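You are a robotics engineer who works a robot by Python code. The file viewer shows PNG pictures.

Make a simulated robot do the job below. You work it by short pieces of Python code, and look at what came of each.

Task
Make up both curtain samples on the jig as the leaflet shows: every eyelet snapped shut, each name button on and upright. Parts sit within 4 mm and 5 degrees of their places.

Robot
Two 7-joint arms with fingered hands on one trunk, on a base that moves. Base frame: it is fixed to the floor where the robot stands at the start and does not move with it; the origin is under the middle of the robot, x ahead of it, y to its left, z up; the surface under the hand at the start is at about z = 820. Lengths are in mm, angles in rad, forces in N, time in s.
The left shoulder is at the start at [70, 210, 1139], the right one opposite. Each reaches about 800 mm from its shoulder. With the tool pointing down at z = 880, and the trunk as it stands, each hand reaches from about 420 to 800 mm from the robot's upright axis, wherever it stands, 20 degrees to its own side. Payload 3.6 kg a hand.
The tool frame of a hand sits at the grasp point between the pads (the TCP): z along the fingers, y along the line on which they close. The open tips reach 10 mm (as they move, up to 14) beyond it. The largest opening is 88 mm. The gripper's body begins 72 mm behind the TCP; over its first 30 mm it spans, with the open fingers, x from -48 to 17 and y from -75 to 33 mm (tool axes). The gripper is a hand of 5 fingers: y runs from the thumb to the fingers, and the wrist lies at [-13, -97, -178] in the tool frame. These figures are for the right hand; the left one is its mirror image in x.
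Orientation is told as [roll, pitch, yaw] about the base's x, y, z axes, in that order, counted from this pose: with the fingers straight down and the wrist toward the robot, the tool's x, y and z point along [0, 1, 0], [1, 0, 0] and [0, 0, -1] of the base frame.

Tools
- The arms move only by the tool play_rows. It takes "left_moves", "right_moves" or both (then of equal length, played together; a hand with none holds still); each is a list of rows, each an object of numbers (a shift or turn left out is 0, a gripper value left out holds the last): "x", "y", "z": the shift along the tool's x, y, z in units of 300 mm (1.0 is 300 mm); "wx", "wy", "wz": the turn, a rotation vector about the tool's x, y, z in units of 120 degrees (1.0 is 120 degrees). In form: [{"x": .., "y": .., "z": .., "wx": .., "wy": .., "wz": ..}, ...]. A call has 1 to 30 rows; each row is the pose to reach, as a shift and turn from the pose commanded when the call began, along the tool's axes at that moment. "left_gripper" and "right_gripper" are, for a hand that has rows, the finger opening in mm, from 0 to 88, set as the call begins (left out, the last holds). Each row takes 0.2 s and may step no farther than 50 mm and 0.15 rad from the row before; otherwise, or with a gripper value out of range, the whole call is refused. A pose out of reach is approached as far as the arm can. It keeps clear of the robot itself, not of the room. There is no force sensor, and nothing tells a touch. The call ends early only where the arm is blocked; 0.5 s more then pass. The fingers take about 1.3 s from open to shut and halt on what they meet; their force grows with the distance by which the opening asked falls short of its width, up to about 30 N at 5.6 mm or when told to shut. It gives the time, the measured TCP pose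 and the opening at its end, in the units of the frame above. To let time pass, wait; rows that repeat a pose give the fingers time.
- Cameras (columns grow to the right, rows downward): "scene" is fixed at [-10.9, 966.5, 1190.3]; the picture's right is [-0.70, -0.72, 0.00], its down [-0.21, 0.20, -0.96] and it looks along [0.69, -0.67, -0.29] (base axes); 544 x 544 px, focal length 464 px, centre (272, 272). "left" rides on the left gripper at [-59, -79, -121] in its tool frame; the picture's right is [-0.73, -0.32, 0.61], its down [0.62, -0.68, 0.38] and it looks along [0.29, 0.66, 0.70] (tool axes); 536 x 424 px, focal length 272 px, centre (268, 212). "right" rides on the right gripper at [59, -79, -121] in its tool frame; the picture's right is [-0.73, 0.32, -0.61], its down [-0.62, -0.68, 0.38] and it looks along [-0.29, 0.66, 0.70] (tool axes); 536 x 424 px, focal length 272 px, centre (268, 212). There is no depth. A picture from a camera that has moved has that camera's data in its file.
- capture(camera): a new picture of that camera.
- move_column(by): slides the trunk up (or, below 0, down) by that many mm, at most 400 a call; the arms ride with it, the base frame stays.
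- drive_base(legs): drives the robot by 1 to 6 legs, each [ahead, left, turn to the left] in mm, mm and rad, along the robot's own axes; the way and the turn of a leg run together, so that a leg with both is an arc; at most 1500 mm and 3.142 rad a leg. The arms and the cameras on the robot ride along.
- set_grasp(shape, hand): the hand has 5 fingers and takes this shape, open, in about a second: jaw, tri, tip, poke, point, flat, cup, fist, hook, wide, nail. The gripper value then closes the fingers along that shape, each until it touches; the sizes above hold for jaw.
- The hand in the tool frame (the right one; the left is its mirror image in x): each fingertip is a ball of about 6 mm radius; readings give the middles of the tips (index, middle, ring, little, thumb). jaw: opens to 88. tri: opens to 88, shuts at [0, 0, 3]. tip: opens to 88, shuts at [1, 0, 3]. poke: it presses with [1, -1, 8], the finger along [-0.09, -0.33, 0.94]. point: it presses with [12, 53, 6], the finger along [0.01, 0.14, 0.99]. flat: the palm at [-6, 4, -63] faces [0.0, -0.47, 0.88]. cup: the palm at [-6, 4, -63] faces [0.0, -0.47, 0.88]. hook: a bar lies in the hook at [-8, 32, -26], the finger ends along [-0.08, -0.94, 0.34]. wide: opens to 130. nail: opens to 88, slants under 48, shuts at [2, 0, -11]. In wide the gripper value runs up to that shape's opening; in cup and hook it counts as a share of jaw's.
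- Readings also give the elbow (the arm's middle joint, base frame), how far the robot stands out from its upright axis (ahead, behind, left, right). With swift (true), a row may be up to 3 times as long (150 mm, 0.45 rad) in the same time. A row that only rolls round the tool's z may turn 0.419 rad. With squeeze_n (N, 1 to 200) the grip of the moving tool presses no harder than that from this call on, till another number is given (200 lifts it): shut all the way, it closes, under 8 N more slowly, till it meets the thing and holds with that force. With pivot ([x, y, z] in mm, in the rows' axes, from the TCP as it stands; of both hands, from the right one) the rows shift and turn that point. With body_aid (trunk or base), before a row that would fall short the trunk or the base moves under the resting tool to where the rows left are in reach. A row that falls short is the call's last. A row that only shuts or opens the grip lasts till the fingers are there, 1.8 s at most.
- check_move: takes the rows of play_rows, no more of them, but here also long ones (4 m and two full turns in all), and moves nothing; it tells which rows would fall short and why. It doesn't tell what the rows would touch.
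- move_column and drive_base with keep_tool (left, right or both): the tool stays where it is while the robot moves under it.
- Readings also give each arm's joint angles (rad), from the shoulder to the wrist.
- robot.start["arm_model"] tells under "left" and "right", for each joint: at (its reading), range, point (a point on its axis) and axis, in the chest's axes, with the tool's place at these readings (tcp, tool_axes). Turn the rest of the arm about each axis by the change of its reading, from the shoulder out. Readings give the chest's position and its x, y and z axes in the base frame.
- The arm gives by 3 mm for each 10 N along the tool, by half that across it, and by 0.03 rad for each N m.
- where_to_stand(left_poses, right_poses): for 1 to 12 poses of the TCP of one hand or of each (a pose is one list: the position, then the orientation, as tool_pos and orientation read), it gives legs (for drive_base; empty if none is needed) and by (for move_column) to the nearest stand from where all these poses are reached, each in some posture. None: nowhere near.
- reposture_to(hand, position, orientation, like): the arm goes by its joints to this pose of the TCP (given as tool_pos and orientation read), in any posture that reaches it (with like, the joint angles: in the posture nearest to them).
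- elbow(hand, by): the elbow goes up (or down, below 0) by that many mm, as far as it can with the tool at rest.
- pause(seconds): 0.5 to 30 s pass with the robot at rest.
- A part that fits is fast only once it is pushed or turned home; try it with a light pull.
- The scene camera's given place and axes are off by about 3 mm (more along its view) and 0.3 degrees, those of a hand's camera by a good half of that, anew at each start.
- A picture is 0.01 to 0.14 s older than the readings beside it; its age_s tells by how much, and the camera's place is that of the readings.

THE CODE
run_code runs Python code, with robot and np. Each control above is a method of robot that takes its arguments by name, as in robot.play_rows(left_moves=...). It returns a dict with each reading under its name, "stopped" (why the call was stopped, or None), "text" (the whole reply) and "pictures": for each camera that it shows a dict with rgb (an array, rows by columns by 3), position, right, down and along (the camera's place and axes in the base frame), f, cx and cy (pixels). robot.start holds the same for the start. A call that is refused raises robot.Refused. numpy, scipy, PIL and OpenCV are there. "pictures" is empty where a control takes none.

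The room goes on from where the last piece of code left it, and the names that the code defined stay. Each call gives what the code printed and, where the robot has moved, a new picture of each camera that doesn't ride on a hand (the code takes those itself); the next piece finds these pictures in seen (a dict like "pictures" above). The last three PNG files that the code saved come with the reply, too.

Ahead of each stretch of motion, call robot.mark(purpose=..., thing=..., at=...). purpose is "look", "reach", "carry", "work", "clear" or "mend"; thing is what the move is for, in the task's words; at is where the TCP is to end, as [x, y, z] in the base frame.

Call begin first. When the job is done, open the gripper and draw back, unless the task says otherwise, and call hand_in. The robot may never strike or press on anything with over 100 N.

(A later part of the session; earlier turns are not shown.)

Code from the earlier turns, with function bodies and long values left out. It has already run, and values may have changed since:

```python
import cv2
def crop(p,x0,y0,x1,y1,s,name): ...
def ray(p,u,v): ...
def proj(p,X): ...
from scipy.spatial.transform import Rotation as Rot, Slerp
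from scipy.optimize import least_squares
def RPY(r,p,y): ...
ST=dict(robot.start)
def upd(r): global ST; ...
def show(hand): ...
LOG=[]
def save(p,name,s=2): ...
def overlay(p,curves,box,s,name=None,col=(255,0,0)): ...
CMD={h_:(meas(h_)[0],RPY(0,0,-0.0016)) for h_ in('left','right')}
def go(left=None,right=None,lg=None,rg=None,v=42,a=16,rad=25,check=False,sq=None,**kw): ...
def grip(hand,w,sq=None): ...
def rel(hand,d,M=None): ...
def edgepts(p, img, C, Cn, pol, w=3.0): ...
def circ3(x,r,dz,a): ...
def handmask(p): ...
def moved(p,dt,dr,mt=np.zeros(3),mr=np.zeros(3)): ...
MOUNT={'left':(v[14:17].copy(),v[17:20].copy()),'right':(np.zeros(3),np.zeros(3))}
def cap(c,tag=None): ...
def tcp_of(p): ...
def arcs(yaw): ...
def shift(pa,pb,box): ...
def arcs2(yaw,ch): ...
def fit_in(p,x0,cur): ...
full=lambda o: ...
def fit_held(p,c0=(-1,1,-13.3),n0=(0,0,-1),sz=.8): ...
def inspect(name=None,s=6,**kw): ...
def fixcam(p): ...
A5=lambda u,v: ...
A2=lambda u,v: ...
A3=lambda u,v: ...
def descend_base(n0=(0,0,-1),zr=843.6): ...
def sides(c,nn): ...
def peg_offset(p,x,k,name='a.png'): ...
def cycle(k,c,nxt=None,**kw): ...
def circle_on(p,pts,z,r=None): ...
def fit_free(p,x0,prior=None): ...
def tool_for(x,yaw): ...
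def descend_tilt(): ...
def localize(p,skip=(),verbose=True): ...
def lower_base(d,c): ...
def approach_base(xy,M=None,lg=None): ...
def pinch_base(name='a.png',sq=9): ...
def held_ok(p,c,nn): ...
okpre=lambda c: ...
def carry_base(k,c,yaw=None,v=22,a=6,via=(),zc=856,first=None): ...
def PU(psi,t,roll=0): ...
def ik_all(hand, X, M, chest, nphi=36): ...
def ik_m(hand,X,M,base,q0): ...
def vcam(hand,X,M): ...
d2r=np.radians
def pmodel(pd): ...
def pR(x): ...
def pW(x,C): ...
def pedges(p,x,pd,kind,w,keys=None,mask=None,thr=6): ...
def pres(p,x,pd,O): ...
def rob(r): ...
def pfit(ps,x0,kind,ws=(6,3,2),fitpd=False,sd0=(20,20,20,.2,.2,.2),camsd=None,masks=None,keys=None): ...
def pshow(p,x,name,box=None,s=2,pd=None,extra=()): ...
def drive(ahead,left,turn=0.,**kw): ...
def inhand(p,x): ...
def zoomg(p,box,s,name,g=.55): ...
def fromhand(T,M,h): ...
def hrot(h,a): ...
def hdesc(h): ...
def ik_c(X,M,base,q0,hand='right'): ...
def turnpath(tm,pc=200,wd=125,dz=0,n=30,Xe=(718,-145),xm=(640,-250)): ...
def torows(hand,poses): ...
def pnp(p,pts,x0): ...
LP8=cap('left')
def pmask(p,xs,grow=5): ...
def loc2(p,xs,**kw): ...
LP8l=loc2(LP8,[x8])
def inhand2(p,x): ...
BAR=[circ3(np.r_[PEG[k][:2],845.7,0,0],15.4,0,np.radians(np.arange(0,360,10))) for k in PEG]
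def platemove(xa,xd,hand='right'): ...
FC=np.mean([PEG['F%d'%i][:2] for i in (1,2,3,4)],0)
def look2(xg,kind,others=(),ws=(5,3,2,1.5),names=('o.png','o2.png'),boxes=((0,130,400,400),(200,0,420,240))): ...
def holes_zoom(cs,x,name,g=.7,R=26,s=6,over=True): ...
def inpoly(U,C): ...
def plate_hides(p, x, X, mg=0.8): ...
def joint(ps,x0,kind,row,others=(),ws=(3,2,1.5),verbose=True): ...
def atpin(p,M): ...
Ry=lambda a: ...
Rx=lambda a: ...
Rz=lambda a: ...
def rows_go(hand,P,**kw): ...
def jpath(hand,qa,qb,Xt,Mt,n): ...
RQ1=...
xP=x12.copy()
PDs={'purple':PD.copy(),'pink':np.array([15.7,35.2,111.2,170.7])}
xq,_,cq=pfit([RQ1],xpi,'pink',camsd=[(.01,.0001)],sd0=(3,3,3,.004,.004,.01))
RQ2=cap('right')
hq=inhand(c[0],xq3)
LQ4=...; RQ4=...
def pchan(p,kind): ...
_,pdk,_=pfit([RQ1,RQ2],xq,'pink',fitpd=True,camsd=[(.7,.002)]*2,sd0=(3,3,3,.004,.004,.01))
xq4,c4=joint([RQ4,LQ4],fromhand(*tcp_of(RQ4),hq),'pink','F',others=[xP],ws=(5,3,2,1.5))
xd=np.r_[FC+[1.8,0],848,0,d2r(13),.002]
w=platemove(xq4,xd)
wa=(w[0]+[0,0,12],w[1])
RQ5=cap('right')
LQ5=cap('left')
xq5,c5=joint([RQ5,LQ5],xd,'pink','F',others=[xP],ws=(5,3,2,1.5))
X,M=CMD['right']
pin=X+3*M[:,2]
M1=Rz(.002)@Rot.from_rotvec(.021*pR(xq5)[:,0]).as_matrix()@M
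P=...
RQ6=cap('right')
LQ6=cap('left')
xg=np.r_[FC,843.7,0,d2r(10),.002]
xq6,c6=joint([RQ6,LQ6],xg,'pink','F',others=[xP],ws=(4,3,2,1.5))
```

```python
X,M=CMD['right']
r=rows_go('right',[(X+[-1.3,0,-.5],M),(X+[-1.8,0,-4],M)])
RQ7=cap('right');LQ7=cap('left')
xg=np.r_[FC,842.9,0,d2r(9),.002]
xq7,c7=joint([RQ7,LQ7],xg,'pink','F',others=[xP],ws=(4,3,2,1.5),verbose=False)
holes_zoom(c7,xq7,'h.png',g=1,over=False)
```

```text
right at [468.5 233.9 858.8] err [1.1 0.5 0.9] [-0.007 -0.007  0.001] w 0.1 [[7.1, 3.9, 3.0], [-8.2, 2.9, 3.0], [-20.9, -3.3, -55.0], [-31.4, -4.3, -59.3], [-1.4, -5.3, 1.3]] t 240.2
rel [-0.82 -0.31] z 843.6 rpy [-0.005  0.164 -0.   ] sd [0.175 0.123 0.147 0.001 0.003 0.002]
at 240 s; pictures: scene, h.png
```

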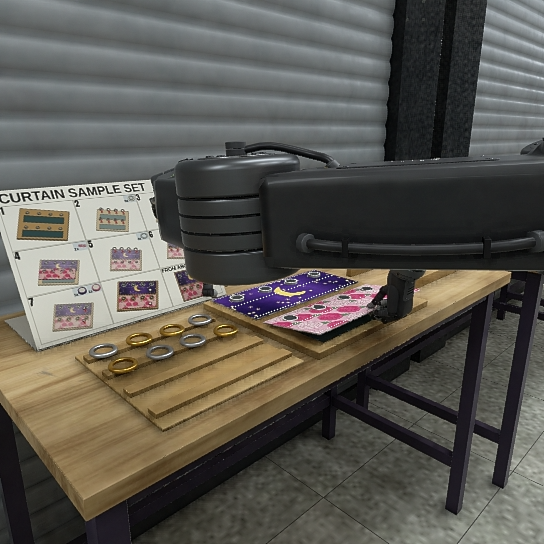

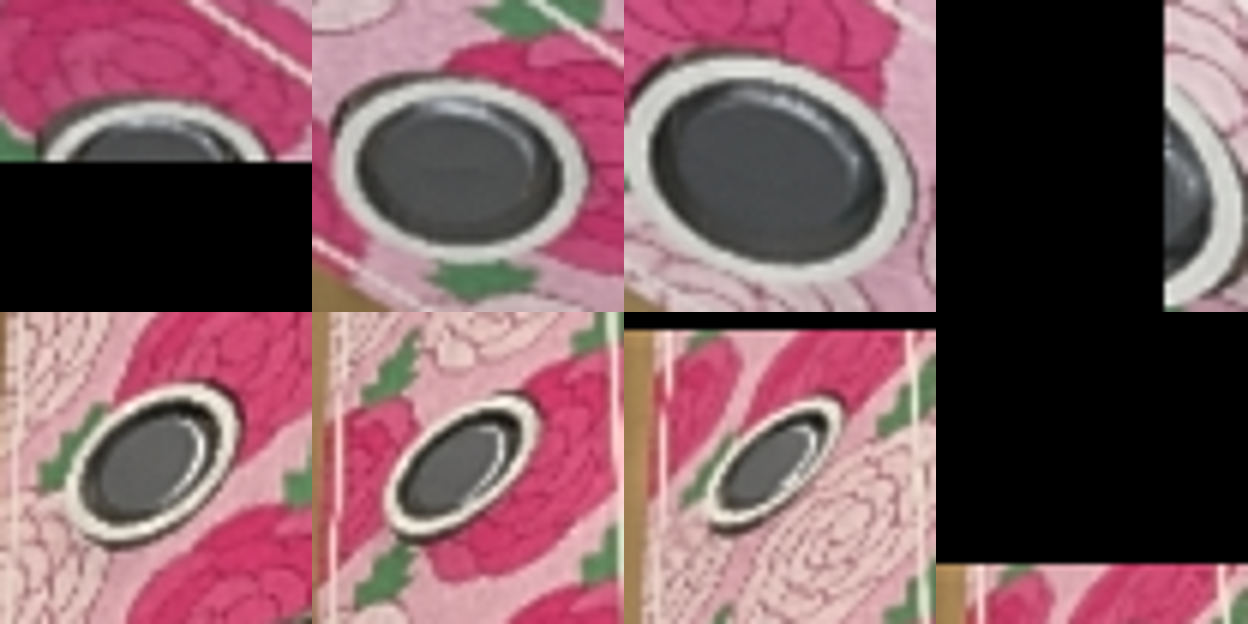

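```python
X,M=CMD['right']
robot.mark(purpose='clear',thing='pink curtain panel',at=list(X+[-34,0,55]))
P=[(X+d,M) for d in np.array([[0,0,0],[-1,0,0],[-5,0,0],[-11,0,0],[-18,0,.5],[-26,0,2],[-32,0,10],[-35,0,26],[-35,0,45],[-35,0,55]],float)]
r=rows_go('right',P,right_gripper=8);show('right')
RQ8=cap('right');LQ8=cap('left')
xg=np.r_[FC,839.4,0,0,.002]
xK,c8=joint([RQ8,LQ8],xg,'pink','F',others=[xP],ws=(4,3,2,1.5),verbose=False)
holes_zoom(c8,xK,'h.png',g=1,over=False);save(RQ8,'r.png');save(LQ8,'l.png')
```

```text
right at [433.5 233.4 913.2] err [1.1 0.  0.3] [-0.008 -0.003  0.005] w 8.5 [[5.9, 9.8, 2.9], [-7.4, 9.7, 3.4], [-21.0, -6.6, -46.2], [-31.3, -6.5, -51.8], [-0.5, -11.1, 2.9]] t 243.7
right [433.5, 233.4, 913.2] [0.086, 1.022, -3.054] w 8.5 q [1.737, 0.674, -1.984, 2.082, -2.018, 1.23, 1.503] elb [250.3, -12.1, 1184.4] chest [-72.0, 369.9, 1154.2] t 243.7
rel [ 1.24 -0.54] z 839.9 rpy [-0.     0.007 -0.   ] sd [0.151 0.122 0.165 0.001 0.002 0.001]
at 244 s; pictures: scene, h.png, r.png, l.png
```

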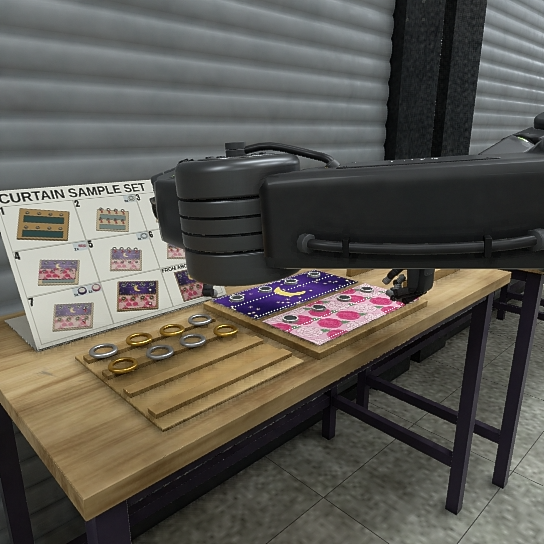

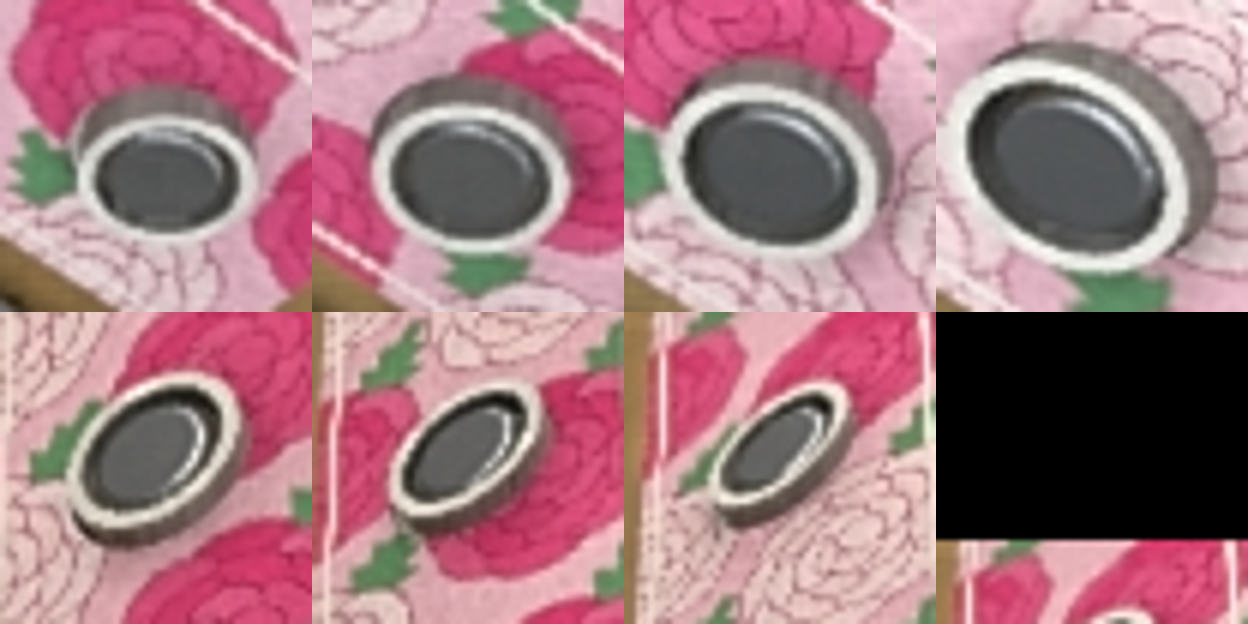

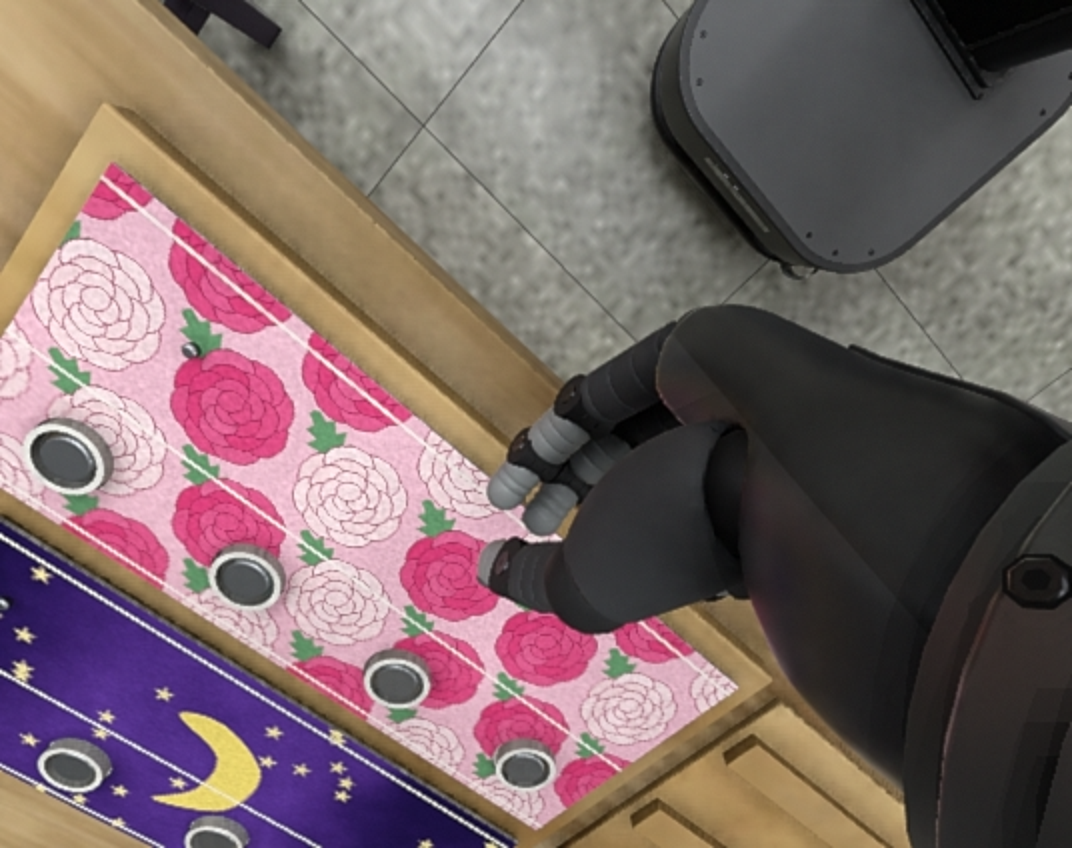

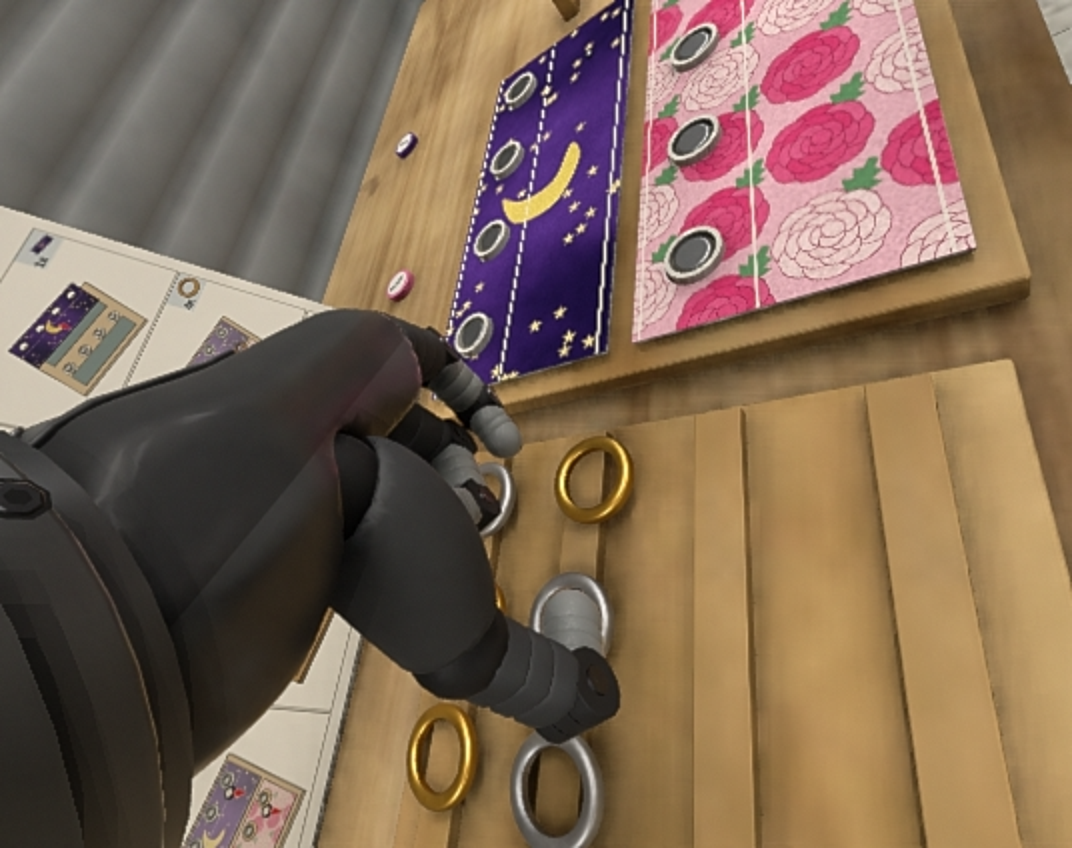

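```python
crop(LP8,260,225,430,424,6,'c.png');crop(LQ8,190,205,330,424,6,'c2.png')
ps=cap('scene');crop(ps,75,305,250,385,7,'c3.png')
```

```text
at 244 s; pictures: c.png, c2.png, c3.png
```

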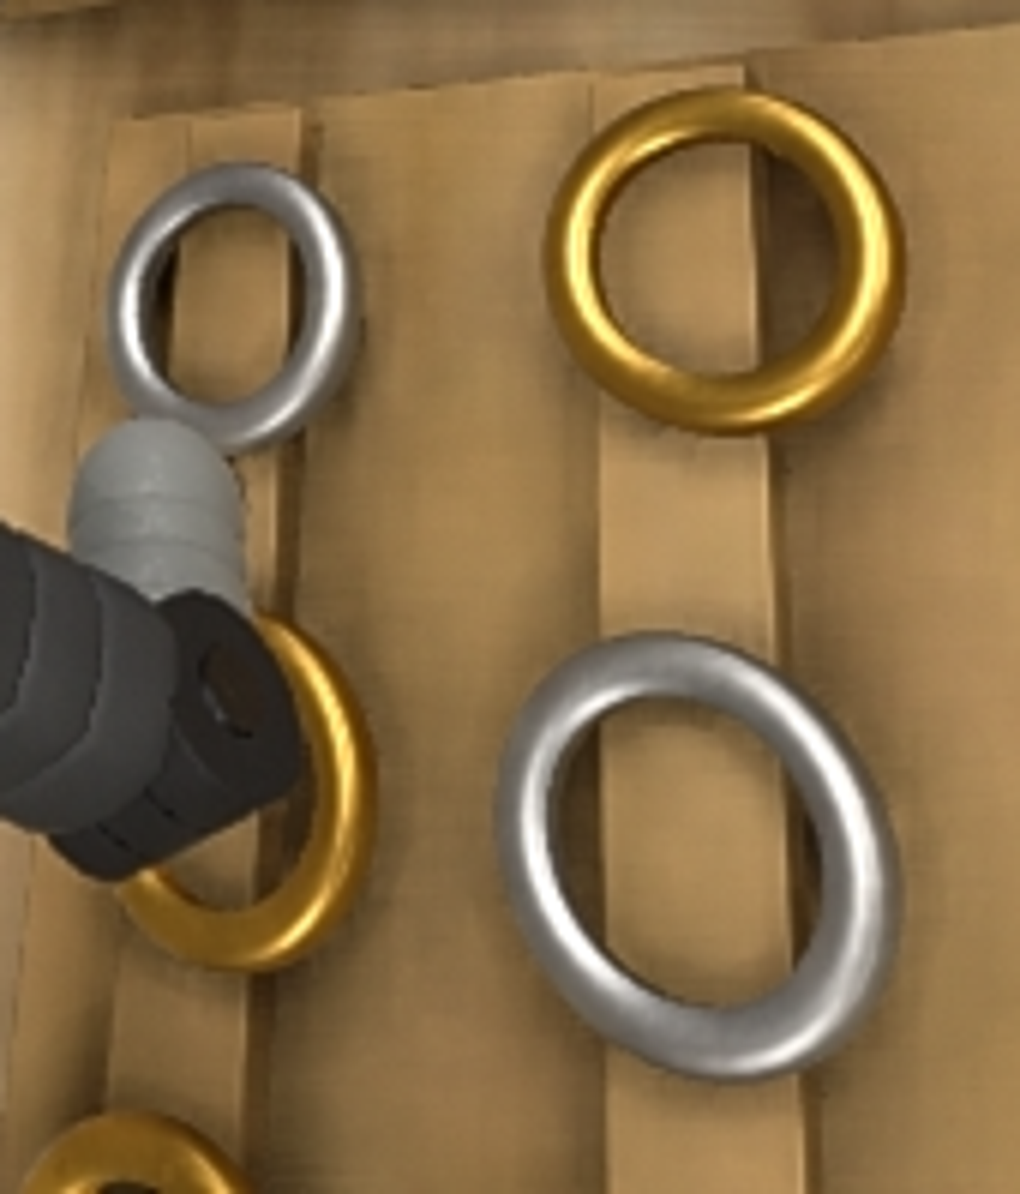

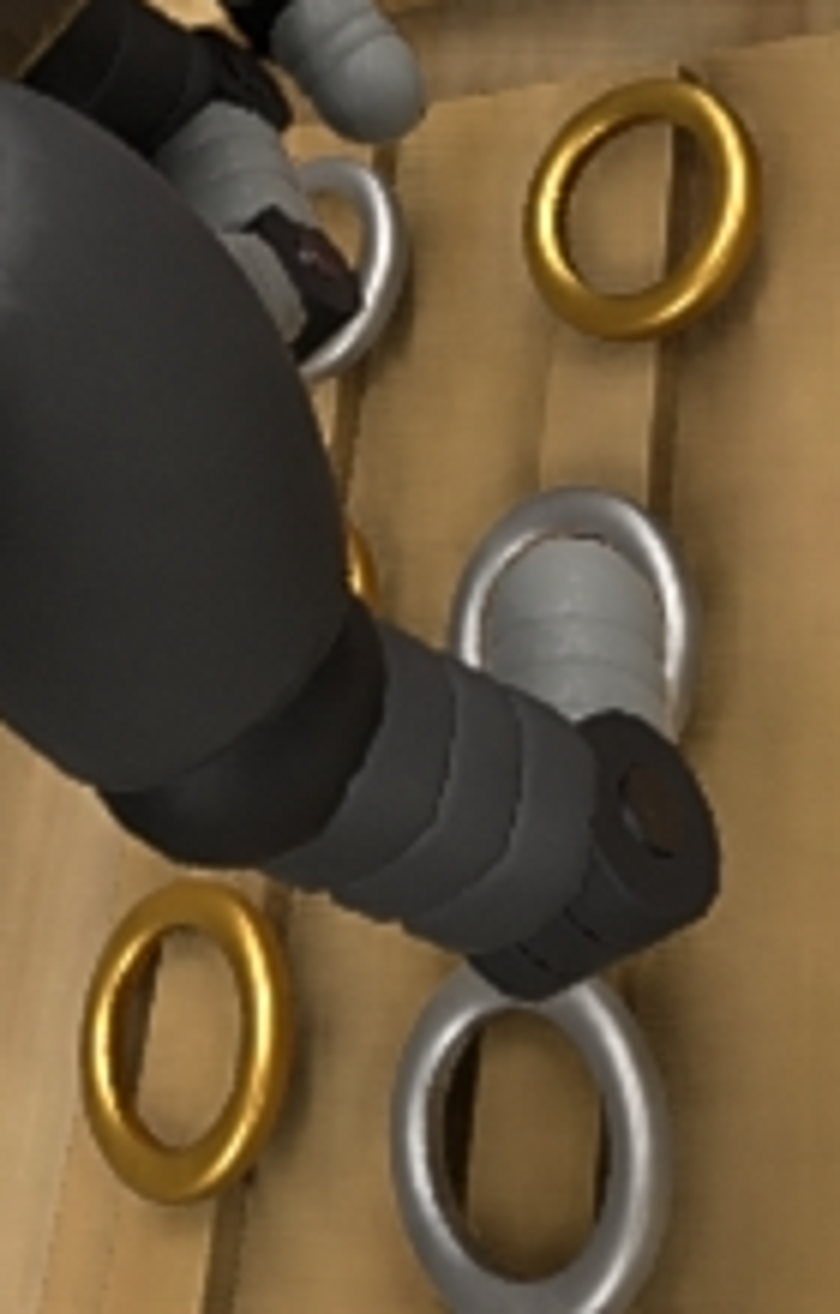

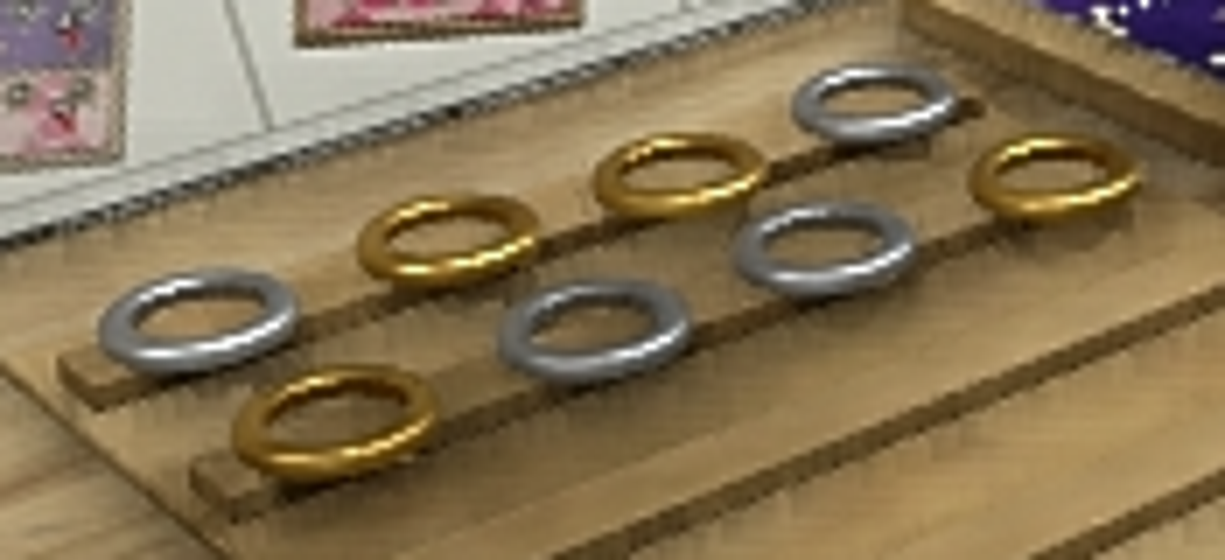

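```python
def rchan(p,kind):
    key='_r'+kind
    if key not in p:
        a=p['rgb'].astype(float);r,g,b=a[...,0],a[...,1],a[...,2];s=a.sum(2)+40
        p[key]={'silver':-(r-b)/s*400,'gold':((r+g)/2-b)/s*400,'silverP':(g-.5*(r+b))/s*600,'goldP':(g-b)/s*400}[kind]
    return p[key]
def tsil(p,x,R,r,a,side):
    Q=Rot.from_rotvec([x[3],x[4],0]).as_matrix();rad=np.stack([np.cos(a),np.sin(a),0*a],1)@Q.T;tg=np.stack([-np.sin(a),np.cos(a),0*a],1)@Q.T
    C=x[:3]+R*rad;v=C-p['position'];n=np.cross(tg,v);n/=np.linalg.norm(n,axis=1)[:,None];n*=np.sign((n*rad).sum(1))[:,None]*side
    return C+r*n,n
TA=np.radians(np.arange(0,360,6));RD=np.array([19.3,3.6])
def redges(p,x,rd,kind,w,sides=(1,-1),mask=None,thr=5):
    H,W=p['rgb'].shape[:2];O=[]
    for sd in sides:
        C,n=tsil(p,x,*rd,TA,sd)
        if ((C-p['position'])@p['along']).min()<30:continue
        u=proj(p,C);ok=(u[:,0]>w+2)&(u[:,0]<W-w-2)&(u[:,1]>w+2)&(u[:,1]<H-w-2)
        m=mask if mask is not None else (handmask(p) if p['cam']!='scene' else np.zeros((H,W)))
        ok[ok]=m[u[ok,1].astype(int),u[ok,0].astype(int)]==0
        if ok.sum()<5:continue
        e,nn,st=edgepts(p,rchan(p,kind),C,C+.3*n,-1,w);ok&=st>thr
        O.append((sd,TA[ok],e[ok],nn[ok]))
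    return O
def rres(p,x,rd,O): return np.concatenate([((proj(p,tsil(p,x,*rd,a,sd)[0])-e)*nn).sum(1) for sd,a,e,nn in O]+[np.zeros(0)])
def rfit(ps,x0,kind,ws=(5,3,2),sd0=(8,8,.5,.005,.005),fitrd=False,sides=(1,-1),masks=None,verbose=True,thr=5):
    x0=np.array(x0,float);z=np.r_[x0,RD];masks=masks or [None]*len(ps)
    for w in ws:
        Os=[redges(p,z[:5],z[5:],kind,w,sides,m,thr) for p,m in zip(ps,masks)]
        s=least_squares(lambda z:np.concatenate([rob(rres(p,z[:5],z[5:],O)/(.7 if w<4 else 1.5)) for p,O in zip(ps,Os)]+[(z[:5]-x0)/sd0,(z[5:]-RD)/(1 if fitrd else .005)]),z,x_scale='jac');z=s.x
    sd=np.sqrt(np.diag(np.linalg.inv(s.jac.T@s.jac)))
    if verbose:print(kind,z[:5],'rd',z[5:] if fitrd else '','sd',np.round(sd[:5],3),[(sum(len(o[1]) for o in O),round(float(np.median(abs(rres(p,z[:5],z[5:],O)))),2)) for p,O in zip(ps,Os) if len(O)])
    return z[:5]
RING={'g1':[628,478],'s2':[628,548],'s3':[628,613],'g4':[628,680],'s1':[698,483],'g2':[698,552],'g3':[698,615],'s4':[698,682]}
KN={'g':'gold','s':'silver'}
cand=[LP8l,c4[1],c8[1]]+[p for p in [moved(q,np.zeros(3),np.zeros(3),*MOUNT['left']) for q in LOG if q['cam']=='left' and q['position'][1]>560 and q['position'][0]<560]][:10]
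for p in cand:print(np.round(p['position']),end=' ')
print()
for k,v in RING.items():
    RING[k]=rfit(cand[:3],[*v[:2],836.5,0,0],KN[k[0]],ws=(8,5,3,2),sd0=(8,8,3,.005,.005),fitrd=True)
```

```text
[ 557.  534. 1056.] [ 476.  564. 1055.] [ 477.  565. 1057.] [ 328.  589. 1147.] [415. 619. 989.] [415. 619. 989.] [413. 618. 952.] [413. 618. 951.] [413. 618. 963.] [483. 622. 988.] [481. 623. 950.] [480. 623. 950.] [480. 623. 955.] 
gold [625.038 478.055 836.296  -0.001   0.001] rd [19.198  3.779] sd [0.524 0.412 1.636 0.005 0.005] [(114, 0.2), (5, 1.08), (8, 0.31)]
silver [631.378 547.88  836.608   0.      0.   ] rd [19.263  3.446] sd [0.977 0.201 2.876 0.005 0.005] [(117, 0.3)]
silver [631.692 613.262 835.717   0.002  -0.001] rd [19.317  3.613] sd [1.942 0.62  2.772 0.005 0.005] [(70, 0.44), (85, 0.31)]
gold [628.  680.  836.5   0.    0. ] rd [19.3  3.6] sd [8.    8.    3.    0.005 0.005] []
silver [698.  483.  836.5   0.    0. ] rd [19.3  3.6] sd [8.    8.    3.    0.005 0.005] []
gold [696.713 549.606 835.772  -0.      0.   ] rd [18.621  3.   ] sd [1.858 1.019 2.89  0.005 0.005] [(28, 0.36)]
gold [698.814 612.941 837.822  -0.001  -0.001] rd [18.913  3.675] sd [0.823 0.222 0.833 0.005 0.005] [(14, 0.33), (115, 0.36), (111, 0.99)]
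silver [698.  682.  836.5   0.    0. ] rd [19.3  3.6] sd [8.    8.    3.    0.005 0.005] []
at 244 s; pictures: none, as the robot has not moved
```

```python
RD=np.array([19.25,3.6])
LL=[moved(q,np.zeros(3),np.zeros(3),*MOUNT['left']) for q in LOG if q['cam']=='left']
def ring_all(k,zfix=None):
    x0=np.array(RING[k],float);out=[]
    for i,p in enumerate(LL):
        C=circ3(x0,24,0,TA[::3]);d=((C-p['position'])@p['along'])
        if d.min()<40 or np.linalg.norm(x0[:3]-p['position'])>330:continue
        u=proj(p,C)
        if u.min()<5 or u[:,0].max()>530 or u[:,1].max()>418:continue
        if handmask(p)[u[:,1].astype(int),u[:,0].astype(int)].mean()>.15:continue
        x=rfit([p],x0,KN[k[0]],ws=(6,4,2),sd0=(8,8,4,.005,.005),verbose=False);O=redges(p,x,RD,KN[k[0]],2)
        r_=rres(p,x,RD,O)
        if len(r_)>85 and np.median(abs(r_))<.45:out.append((i,x))
    return out
RP={}
for k in RING:
    o=ring_all(k);RP[k]=[i for i,x in o]
    if o:
        A=np.array([x[:3] for i,x in o]);print(k,len(o),np.median(A,0),A.std(0))
        RING[k]=rfit([LL[i] for i in RP[k]],np.r_[np.median(A,0),0,0],KN[k[0]],ws=(3,2),sd0=(8,8,3,.005,.005),fitrd=True)
    else:print(k,'none')
```

```text
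g1 22 [624.277 478.043 836.322] [1.347 0.683 1.391]
gold [624.749 477.793 834.92    0.003  -0.009] rd [19.291  3.753] sd [0.046 0.025 0.053 0.002 0.002] [(108, 0.44), (113, 0.96), (113, 0.65), (116, 0.27), (77, 0.78), (111, 0.6), (107, 0.33), (113, 0.71), (107, 0.54), (83, 0.78), (105, 0.5), (108, 0.83), (117, 0.49), (113, 0.39), (107, 0.4), (117, 0.31), (113, 0.31), (116, 0.21), (118, 0.21), (117, 0.21), (116, 0.22), (112, 1.0)]
s2 14 [630.473 547.939 836.151] [0.863 0.371 0.729]
silver [631.144 547.912 835.022   0.003  -0.004] rd [19.356  3.44 ] sd [0.05  0.025 0.085 0.003 0.003] [(96, 0.71), (110, 0.63), (101, 0.61), (108, 0.81), (109, 0.8), (100, 0.8), (98, 0.53), (114, 0.28), (114, 0.31), (117, 0.32), (117, 0.31), (117, 0.29), (117, 0.29), (97, 0.84)]
s3 8 [630.851 613.878 835.296] [0.655 0.265 0.746]
silver [629.406 614.148 836.408   0.001  -0.   ] rd [19.101  3.559] sd [0.281 0.042 0.211 0.003 0.003] [(86, 0.42), (114, 0.39), (114, 0.39), (99, 0.66), (69, 0.72), (73, 0.72), (114, 0.45), (111, 0.44)]
g4 none
s1 13 [702.786 482.628 833.035] [1.689 0.714 0.966]
silver [702.207 482.653 833.536  -0.004  -0.007] rd [18.99   3.682] sd [0.299 0.052 0.157 0.003 0.003] [(107, 0.66), (101, 0.41), (99, 0.28), (103, 0.33), (105, 0.61), (111, 0.69), (106, 0.55), (82, 0.64), (104, 0.42), (98, 0.23), (109, 0.53), (105, 0.39), (104, 0.63)]
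g2 18 [695.048 549.578 835.308] [1.571 0.822 1.265]
gold [694.655 549.625 835.434   0.002  -0.002] rd [19.142  3.608] sd [0.171 0.043 0.095 0.002 0.002] [(114, 0.5), (117, 0.52), (113, 0.44), (78, 0.86), (108, 0.53), (110, 0.9), (111, 0.77), (97, 0.59), (115, 0.43), (78, 1.12), (74, 1.02), (115, 0.27), (109, 0.71), (108, 0.74), (112, 0.73), (116, 0.28), (112, 0.63), (112, 0.55)]
g3 23 [701.286 613.935 835.473] [1.408 0.603 0.93 ]
gold [701.882 613.639 834.898   0.001  -0.011] rd [19.05   3.681] sd [0.123 0.039 0.082 0.002 0.002] [(109, 0.56), (61, 0.64), (106, 0.64), (115, 0.58), (79, 1.04), (73, 0.99), (112, 0.47), (114, 0.72), (113, 0.74), (106, 0.57), (85, 0.86), (114, 0.84), (111, 0.91), (113, 0.95), (109, 0.49), (118, 0.76), (116, 0.75), (116, 0.43), (116, 0.42), (116, 0.35), (116, 0.33), (115, 0.36), (115, 0.39)]
s4 10 [703.403 681.326 833.575] [1.238 0.399 0.57 ]
silver [705.464 681.824 832.613   0.003  -0.001] rd [19.328  3.644] sd [0.721 0.187 0.36  0.003 0.003] [(103, 0.45), (103, 0.45), (98, 0.47), (105, 0.38), (94, 0.99), (110, 1.12), (106, 0.92), (101, 0.36), (99, 0.36), (99, 0.35)]
at 244 s; pictures: none, as the robot has not moved
```

```python
ZR=835.3
for k in RING:
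    if RP[k]:RING[k]=rfit([LL[i] for i in RP[k]],np.r_[RING[k][:2],ZR,0,0],KN[k[0]],ws=(3,2),sd0=(8,8,.005,.0005,.0005),verbose=False)
    print(k,RING[k][:3])
robot.mark(purpose='reach',thing='silver eyelet ring',at=[700.5,482.6,835])
r=drive(147,-180)
upd(robot.set_grasp(shape='tri',hand='left'))
ML=RPY(0,0,0.)
WL=[(np.r_[RING['s1'][:2]+[-4,-10],900],ML),(np.r_[RING['s1'][:2],866],ML)]
WR=[(np.array([573,-130,950.]),PU(d2r(65),d2r(18)))]
r=go(left=WL,right=WR,check=True)
```

```text
g1 [624.529 477.862 835.299]
s2 [630.977 547.898 835.3  ]
s3 [630.802 614.118 835.3  ]
g4 [628.  680.  836.5]
s1 [699.204 482.93  835.299]
g2 [694.865 549.638 835.3  ]
g3 [701.46  613.612 835.3  ]
s4 [701.245 680.745 835.3  ]
left cmd [714.586 351.279 935.   ] meas [714.457 351.112 935.54 ]
right cmd [579.159  55.357 912.936] meas [579.621  55.144 913.643]
chest [74.1, 190.0, 1153.8] dyaw -0.0012206610593426196 t 246.2
every row is in reach
left fingertips at the last pose, as now bent (base frame): [[746.0, 476.0, 863.0], [741.0, 488.0, 862.0], [692.0, 502.0, 913.0], [691.0, 511.0, 918.0], [649.0, 480.0, 865.0]]
right fingertips at the last pose, as now bent (base frame): [[580.0, -134.0, 942.0], [568.0, -128.0, 941.0], [537.0, -161.0, 971.0], [526.0, -161.0, 974.0], [576.0, -125.0, 961.0]]
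at 247 s; pictures: scene
```

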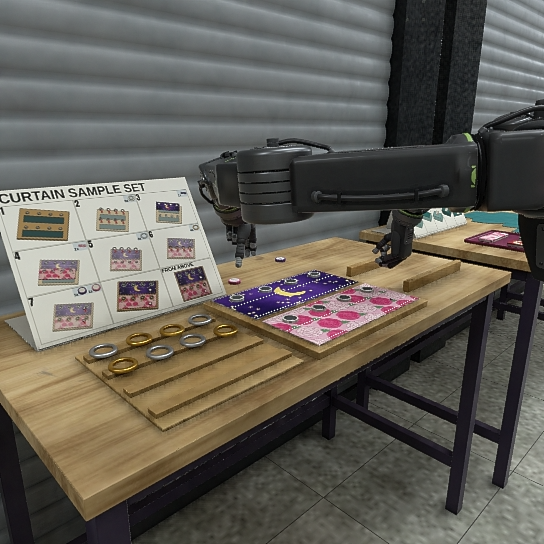

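```python
r=go(left=WL,right=WR,lg=56);print(ST['left_fingertips']);show('left')
L1=cap('left');R1=cap('right');save(R1,'r.png')
def rshow(p,xs,name,box,s=5,balls=False,g=1.):
    Cs=[tsil(p,x,*RD,TA[::2],sd)[0] for x in xs for sd in(1,-1)];q=dict(p);q['rgb']=(255*(p['rgb']/255.)**g).astype(np.uint8)
    if balls:
        T,M=tcp_of(p)
        for f,r_ in zip(np.array(ST[p['cam']+'_fingertips'])[[0,1,4]],(5.7,5.7,7)):
            c=T+M@f;v=c-p['position'];e1=np.cross(v,[0,0,1.]);e1/=np.linalg.norm(e1);e2=np.cross(v,e1);e2/=np.linalg.norm(e2);Cs.append(c+r_*(np.cos(TA[::3])[:,None]*e1+np.sin(TA[::3])[:,None]*e2))
    return overlay(q,Cs,box,s,name,(0,255,0))
x=rfit([L1],RING['s1'],'silver',sd0=(4,4,2,.005,.005),masks=[np.zeros((424,536),np.uint8)])
rshow(L1,[x],'o.png',(150,130,400,400),4,True);
```

```text
left n 11 at [698.7 481.8 864.7] err [-0.5 -1.1 -1.3] [-0.005  0.001  0.007] w 57.0 t 250.6
right n 11 at [ 573.6 -130.4  950.8] err [ 0.6 -0.4  0.8] [-0.01  -0.001 -0.   ] w 8.5 t 250.6
[[-6.7, 34.0, 3.5], [6.5, 34.2, 3.4], [20.9, -5.3, -47.6], [29.5, -7.8, -52.5], [-0.5, -35.2, 3.2]]
left [698.7, 481.8, 864.7] [-0.005, 0.001, 0.007] w 57.0 q [1.47, 0.915, -1.77, 1.485, 1.042, -0.789, 0.853] elb [349.5, 624.6, 1127.8] chest [74.2, 188.9, 1154.5] t 250.6
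silver [698.429 484.207 835.734  -0.      0.003] rd  sd [0.327 0.226 0.594 0.005 0.005] [(94, 0.43)]
at 251 s; pictures: scene, r.png, o.png
```

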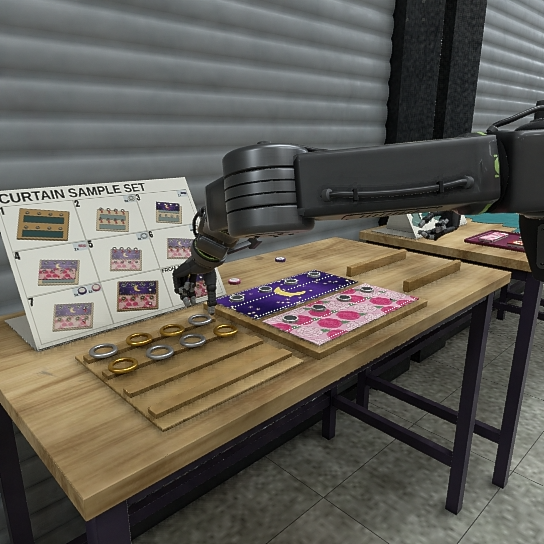

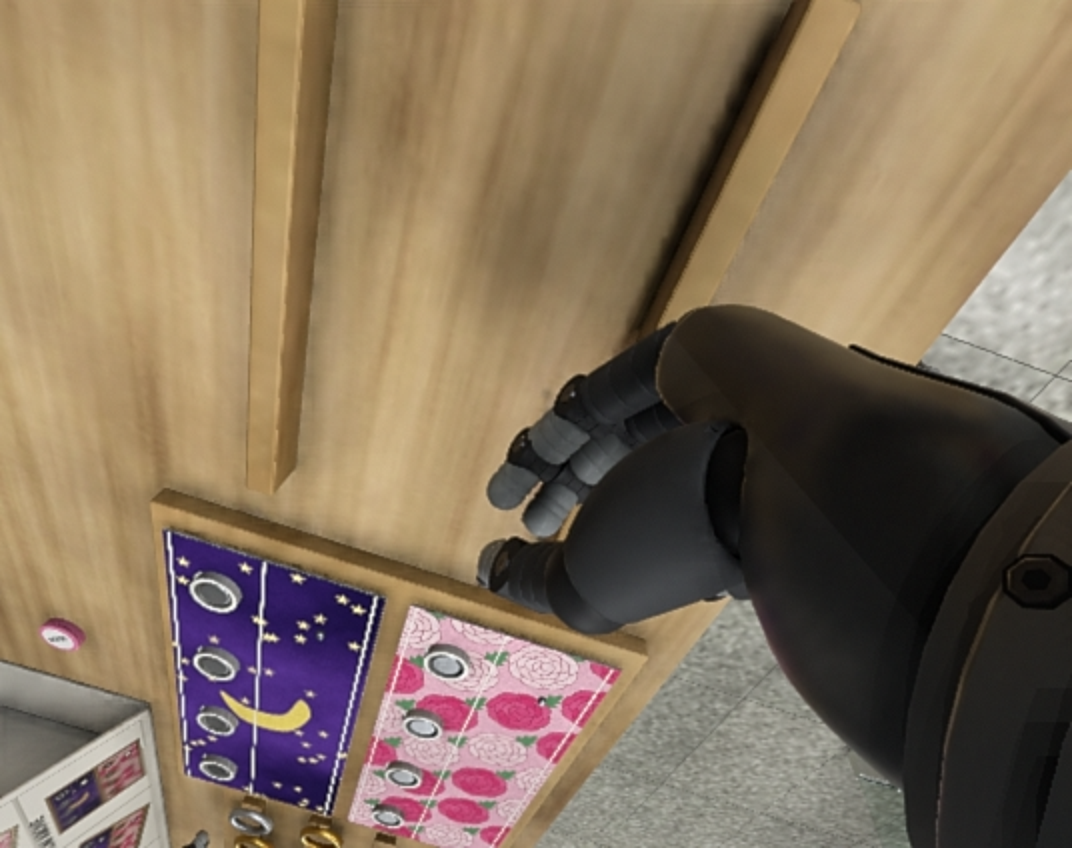

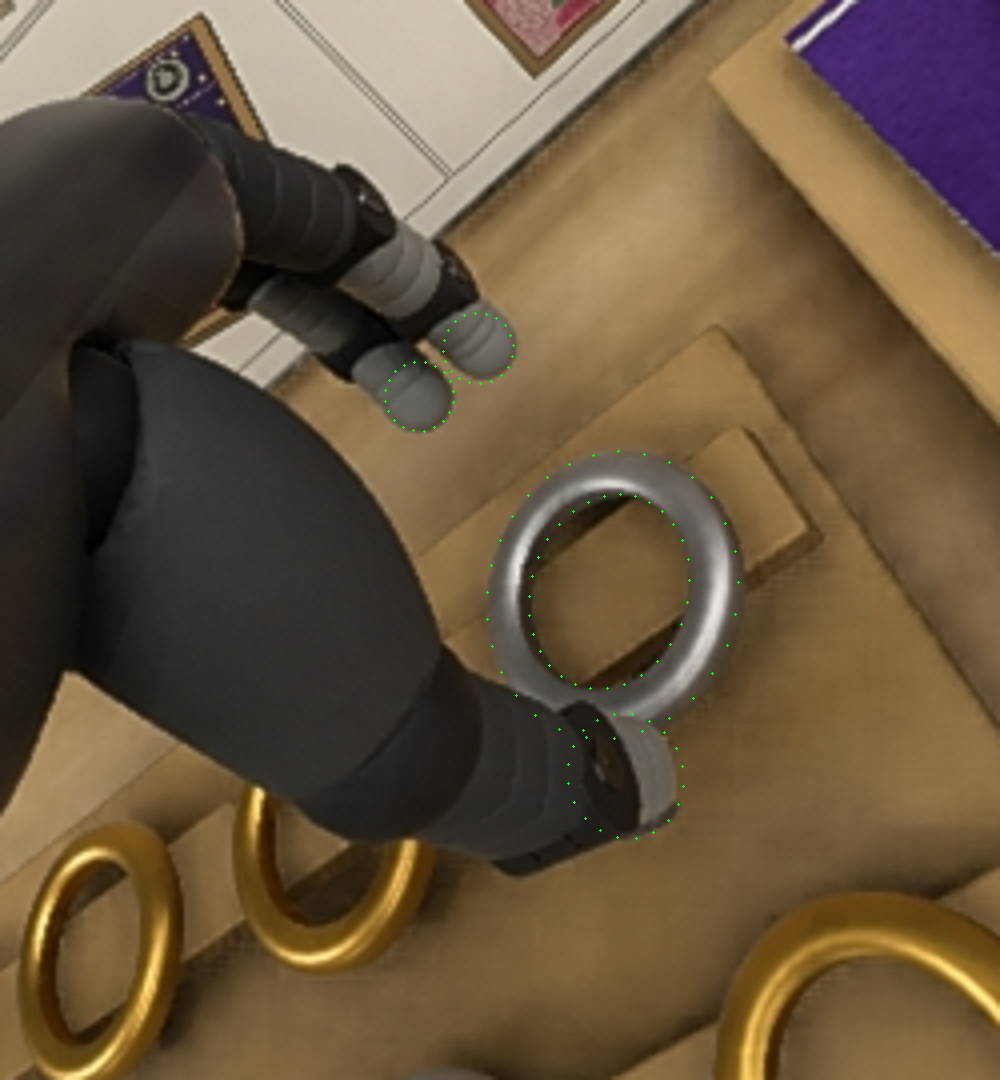

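```python
def rtool(p,x):
    T,M=tcp_of(p);n=Rot.from_rotvec([x[3],x[4],0]).apply([0,0,1.]);return np.round(M.T@(x[:3]-T),1),np.round(np.degrees((M.T@n)[:2]),1)
print(rtool(L1,x))
T,M=tcp_of(L1);d=x[:3]-(T+M@[0,.7,1.4]);print(d)
robot.mark(purpose='reach',thing='silver eyelet ring',at=list(CMD['left'][0]+d))
r=go(left=[rel('left',d*[1,1,.3]),rel('left',d)],v=14,a=6,rad=4)
NOM=np.zeros((424,536),np.uint8)
L2=cap('left');x2=rfit([L2],x,'silver',sd0=(4,4,2,.005,.005),masks=[NOM]);print(rtool(L2,x2),ST['left_fingertips'])
rshow(L2,[x2],'o.png',(180,160,350,350),5,True);
```

```text
(array([ 2.6,  0.8, 30.5]), array([-0.3,  0.2]))
[  0.106   2.438 -29.089]
left n 5 at [697.1 484.2 837.2] err [-2.2 -1.2  0.3] [-0.005  0.001  0.007] w 57.0 t 252.1
silver [700.003 483.897 836.456  -0.      0.006] rd  sd [0.333 0.217 0.484 0.005 0.005] [(84, 0.28)]
(array([0.7, 0.9, 0.9]), array([-0.1,  0.3])) [[-6.7, 34.0, 3.5], [6.5, 34.2, 3.4], [20.9, -5.3, -47.6], [29.5, -7.8, -52.5], [-0.5, -35.2, 3.2]]
at 252 s; pictures: scene, o.png
```

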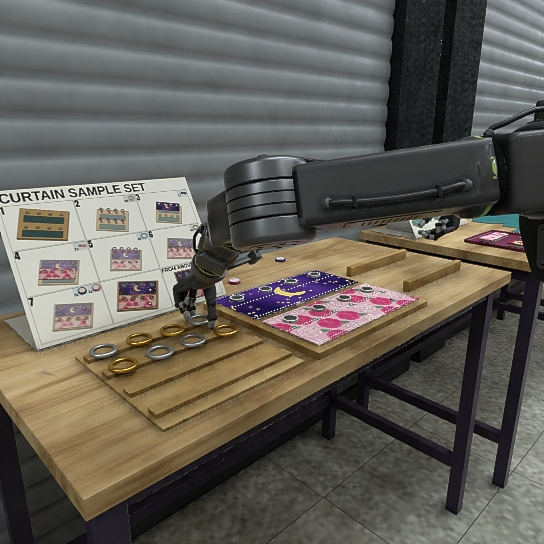

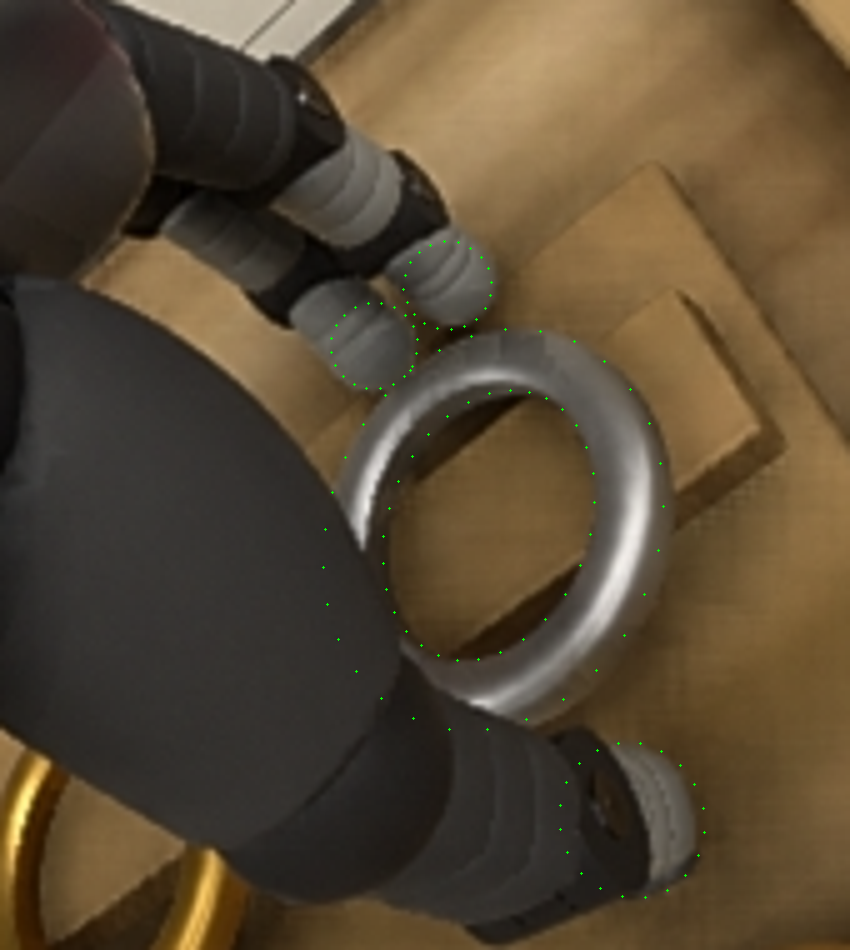

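```python
def trimask():
    m=np.zeros((424,536),np.uint8)
    poly=np.array([(0,190),(150,145),(200,145),(245,170),(275,200),(282,222),(262,243),(250,245),(243,250),(256,272),(263,288),(272,298),(300,298),(322,312),(322,340),(280,352),(170,320),(110,424),(0,424)])
    cv2.fillPoly(m,[poly],1);return m
r=grip('left',39,7)
L3=cap('left');x3=rfit([L3],x2,'silver',sd0=(4,4,3,.05,.05),masks=[trimask()]);print(rtool(L3,x3))
rshow(L3,[x3],'o.png',(180,160,350,350),5,True);
```

```text
left w 33.7 [[-6.5, 23.4, 2.5], [7.3, 22.9, 3.2], [21.1, -5.8, -49.4], [30.2, -6.8, -54.6], [0.2, -21.3, 1.8]] [697.4, 484.4, 837.1] t 253.6
silver [696.701 481.955 840.217   0.014  -0.067] rd  sd [1.091 0.949 1.834 0.032 0.027] [(17, 0.8)]
(array([-1.5, -2.6, -2.9]), array([-0.9, -3.8]))
at 254 s; pictures: scene, o.png
```

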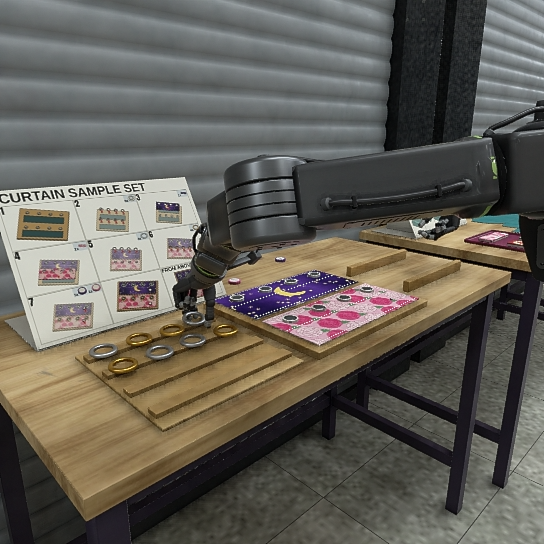

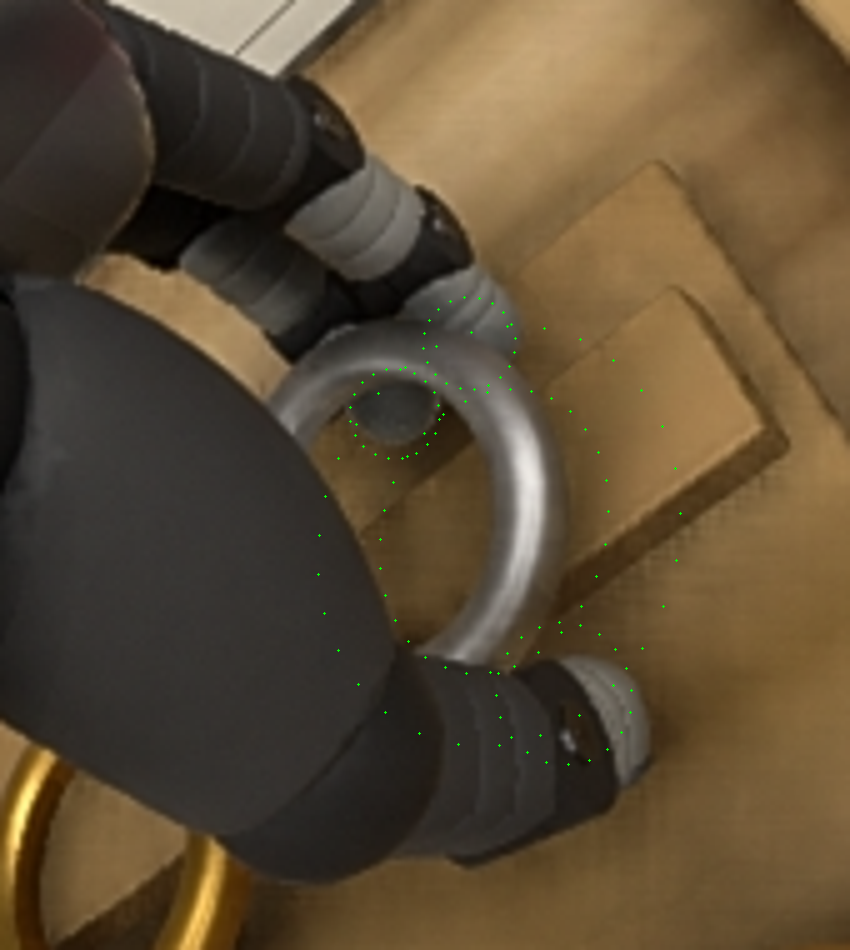

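```python
def rpts(p,pts,x0,sd=(10,10,15,.4,.4)):
    a=np.radians(np.arange(0,360,2))
    def f(x):
        C=circ3(x,RD[0],0,a);o=[]
        for u in pts:
            O,dv=ray(p,*u);dv=dv/np.linalg.norm(dv);o.append(np.linalg.norm(np.cross(C-O,dv),axis=1).min()-RD[1])
        return np.r_[np.array(o)/.3,(x-x0)/sd]
    return least_squares(f,x0).x
pts=np.array([(270,415),(330,340),(400,320),(480,345),(540,410),(567,500),(555,590),(520,650),(305,445),(350,385),(400,370),(450,392),(485,450),(495,530),(475,600),(425,655)])/5+[180,160]
x3=rpts(L3,pts,np.r_[x2[:2],847,0,0]);print(x3,rtool(L3,x3))
ps=cap('scene')
rshow(L3,[x3],'o.png',(180,160,350,350),5,True);rshow(ps,[],'o2.png',(160,280,240,345),12,g=.7);print(ST['text'][:700])
```

```text
[669.601 465.225 888.93   -0.179   0.396] (array([-18.2, -29.8, -51.6]), array([ 9.7, 22. ]))
clock: 253.6
left_tool_pos: [697.4, 484.4, 837.1]
left_orientation: [-0.005, 0.001, 0.007]
left_grip_width: 33.7
left_shape: tri
left_fingertips: [[-6.5, 23.4, 2.5], [7.3, 22.9, 3.2], [21.1, -5.8, -49.4], [30.2, -6.8, -54.6], [0.2, -21.3, 1.8]]
left_joint angles: [1.408, 0.894, -1.772, 1.442, 1.0, -0.733, 0.874]
left_elbow: [350.9, 618.6, 1113.5]
right_tool_pos: [573.6, -130.4, 950.9]
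right_orientation: [0.016, 1.248, -1.992]
right_grip_width: 8.5
right_shape: tri
right_fingertips: [[5.9, 9.8, 2.9], [-7.4, 9.7, 3.4], [-21.0, -6.6, -46.2], [-31.3, -6.5, -51.8], [-0.5, -11.1, 2.9]]
right_joint angles: [1.768, 1.393, -1.963, 1.744, -1.066, 0.976, -0.998]
right_elbow: [220.6, -318.0, 1161.4]
lef
at 254 s; pictures: o.png, o2.png
```

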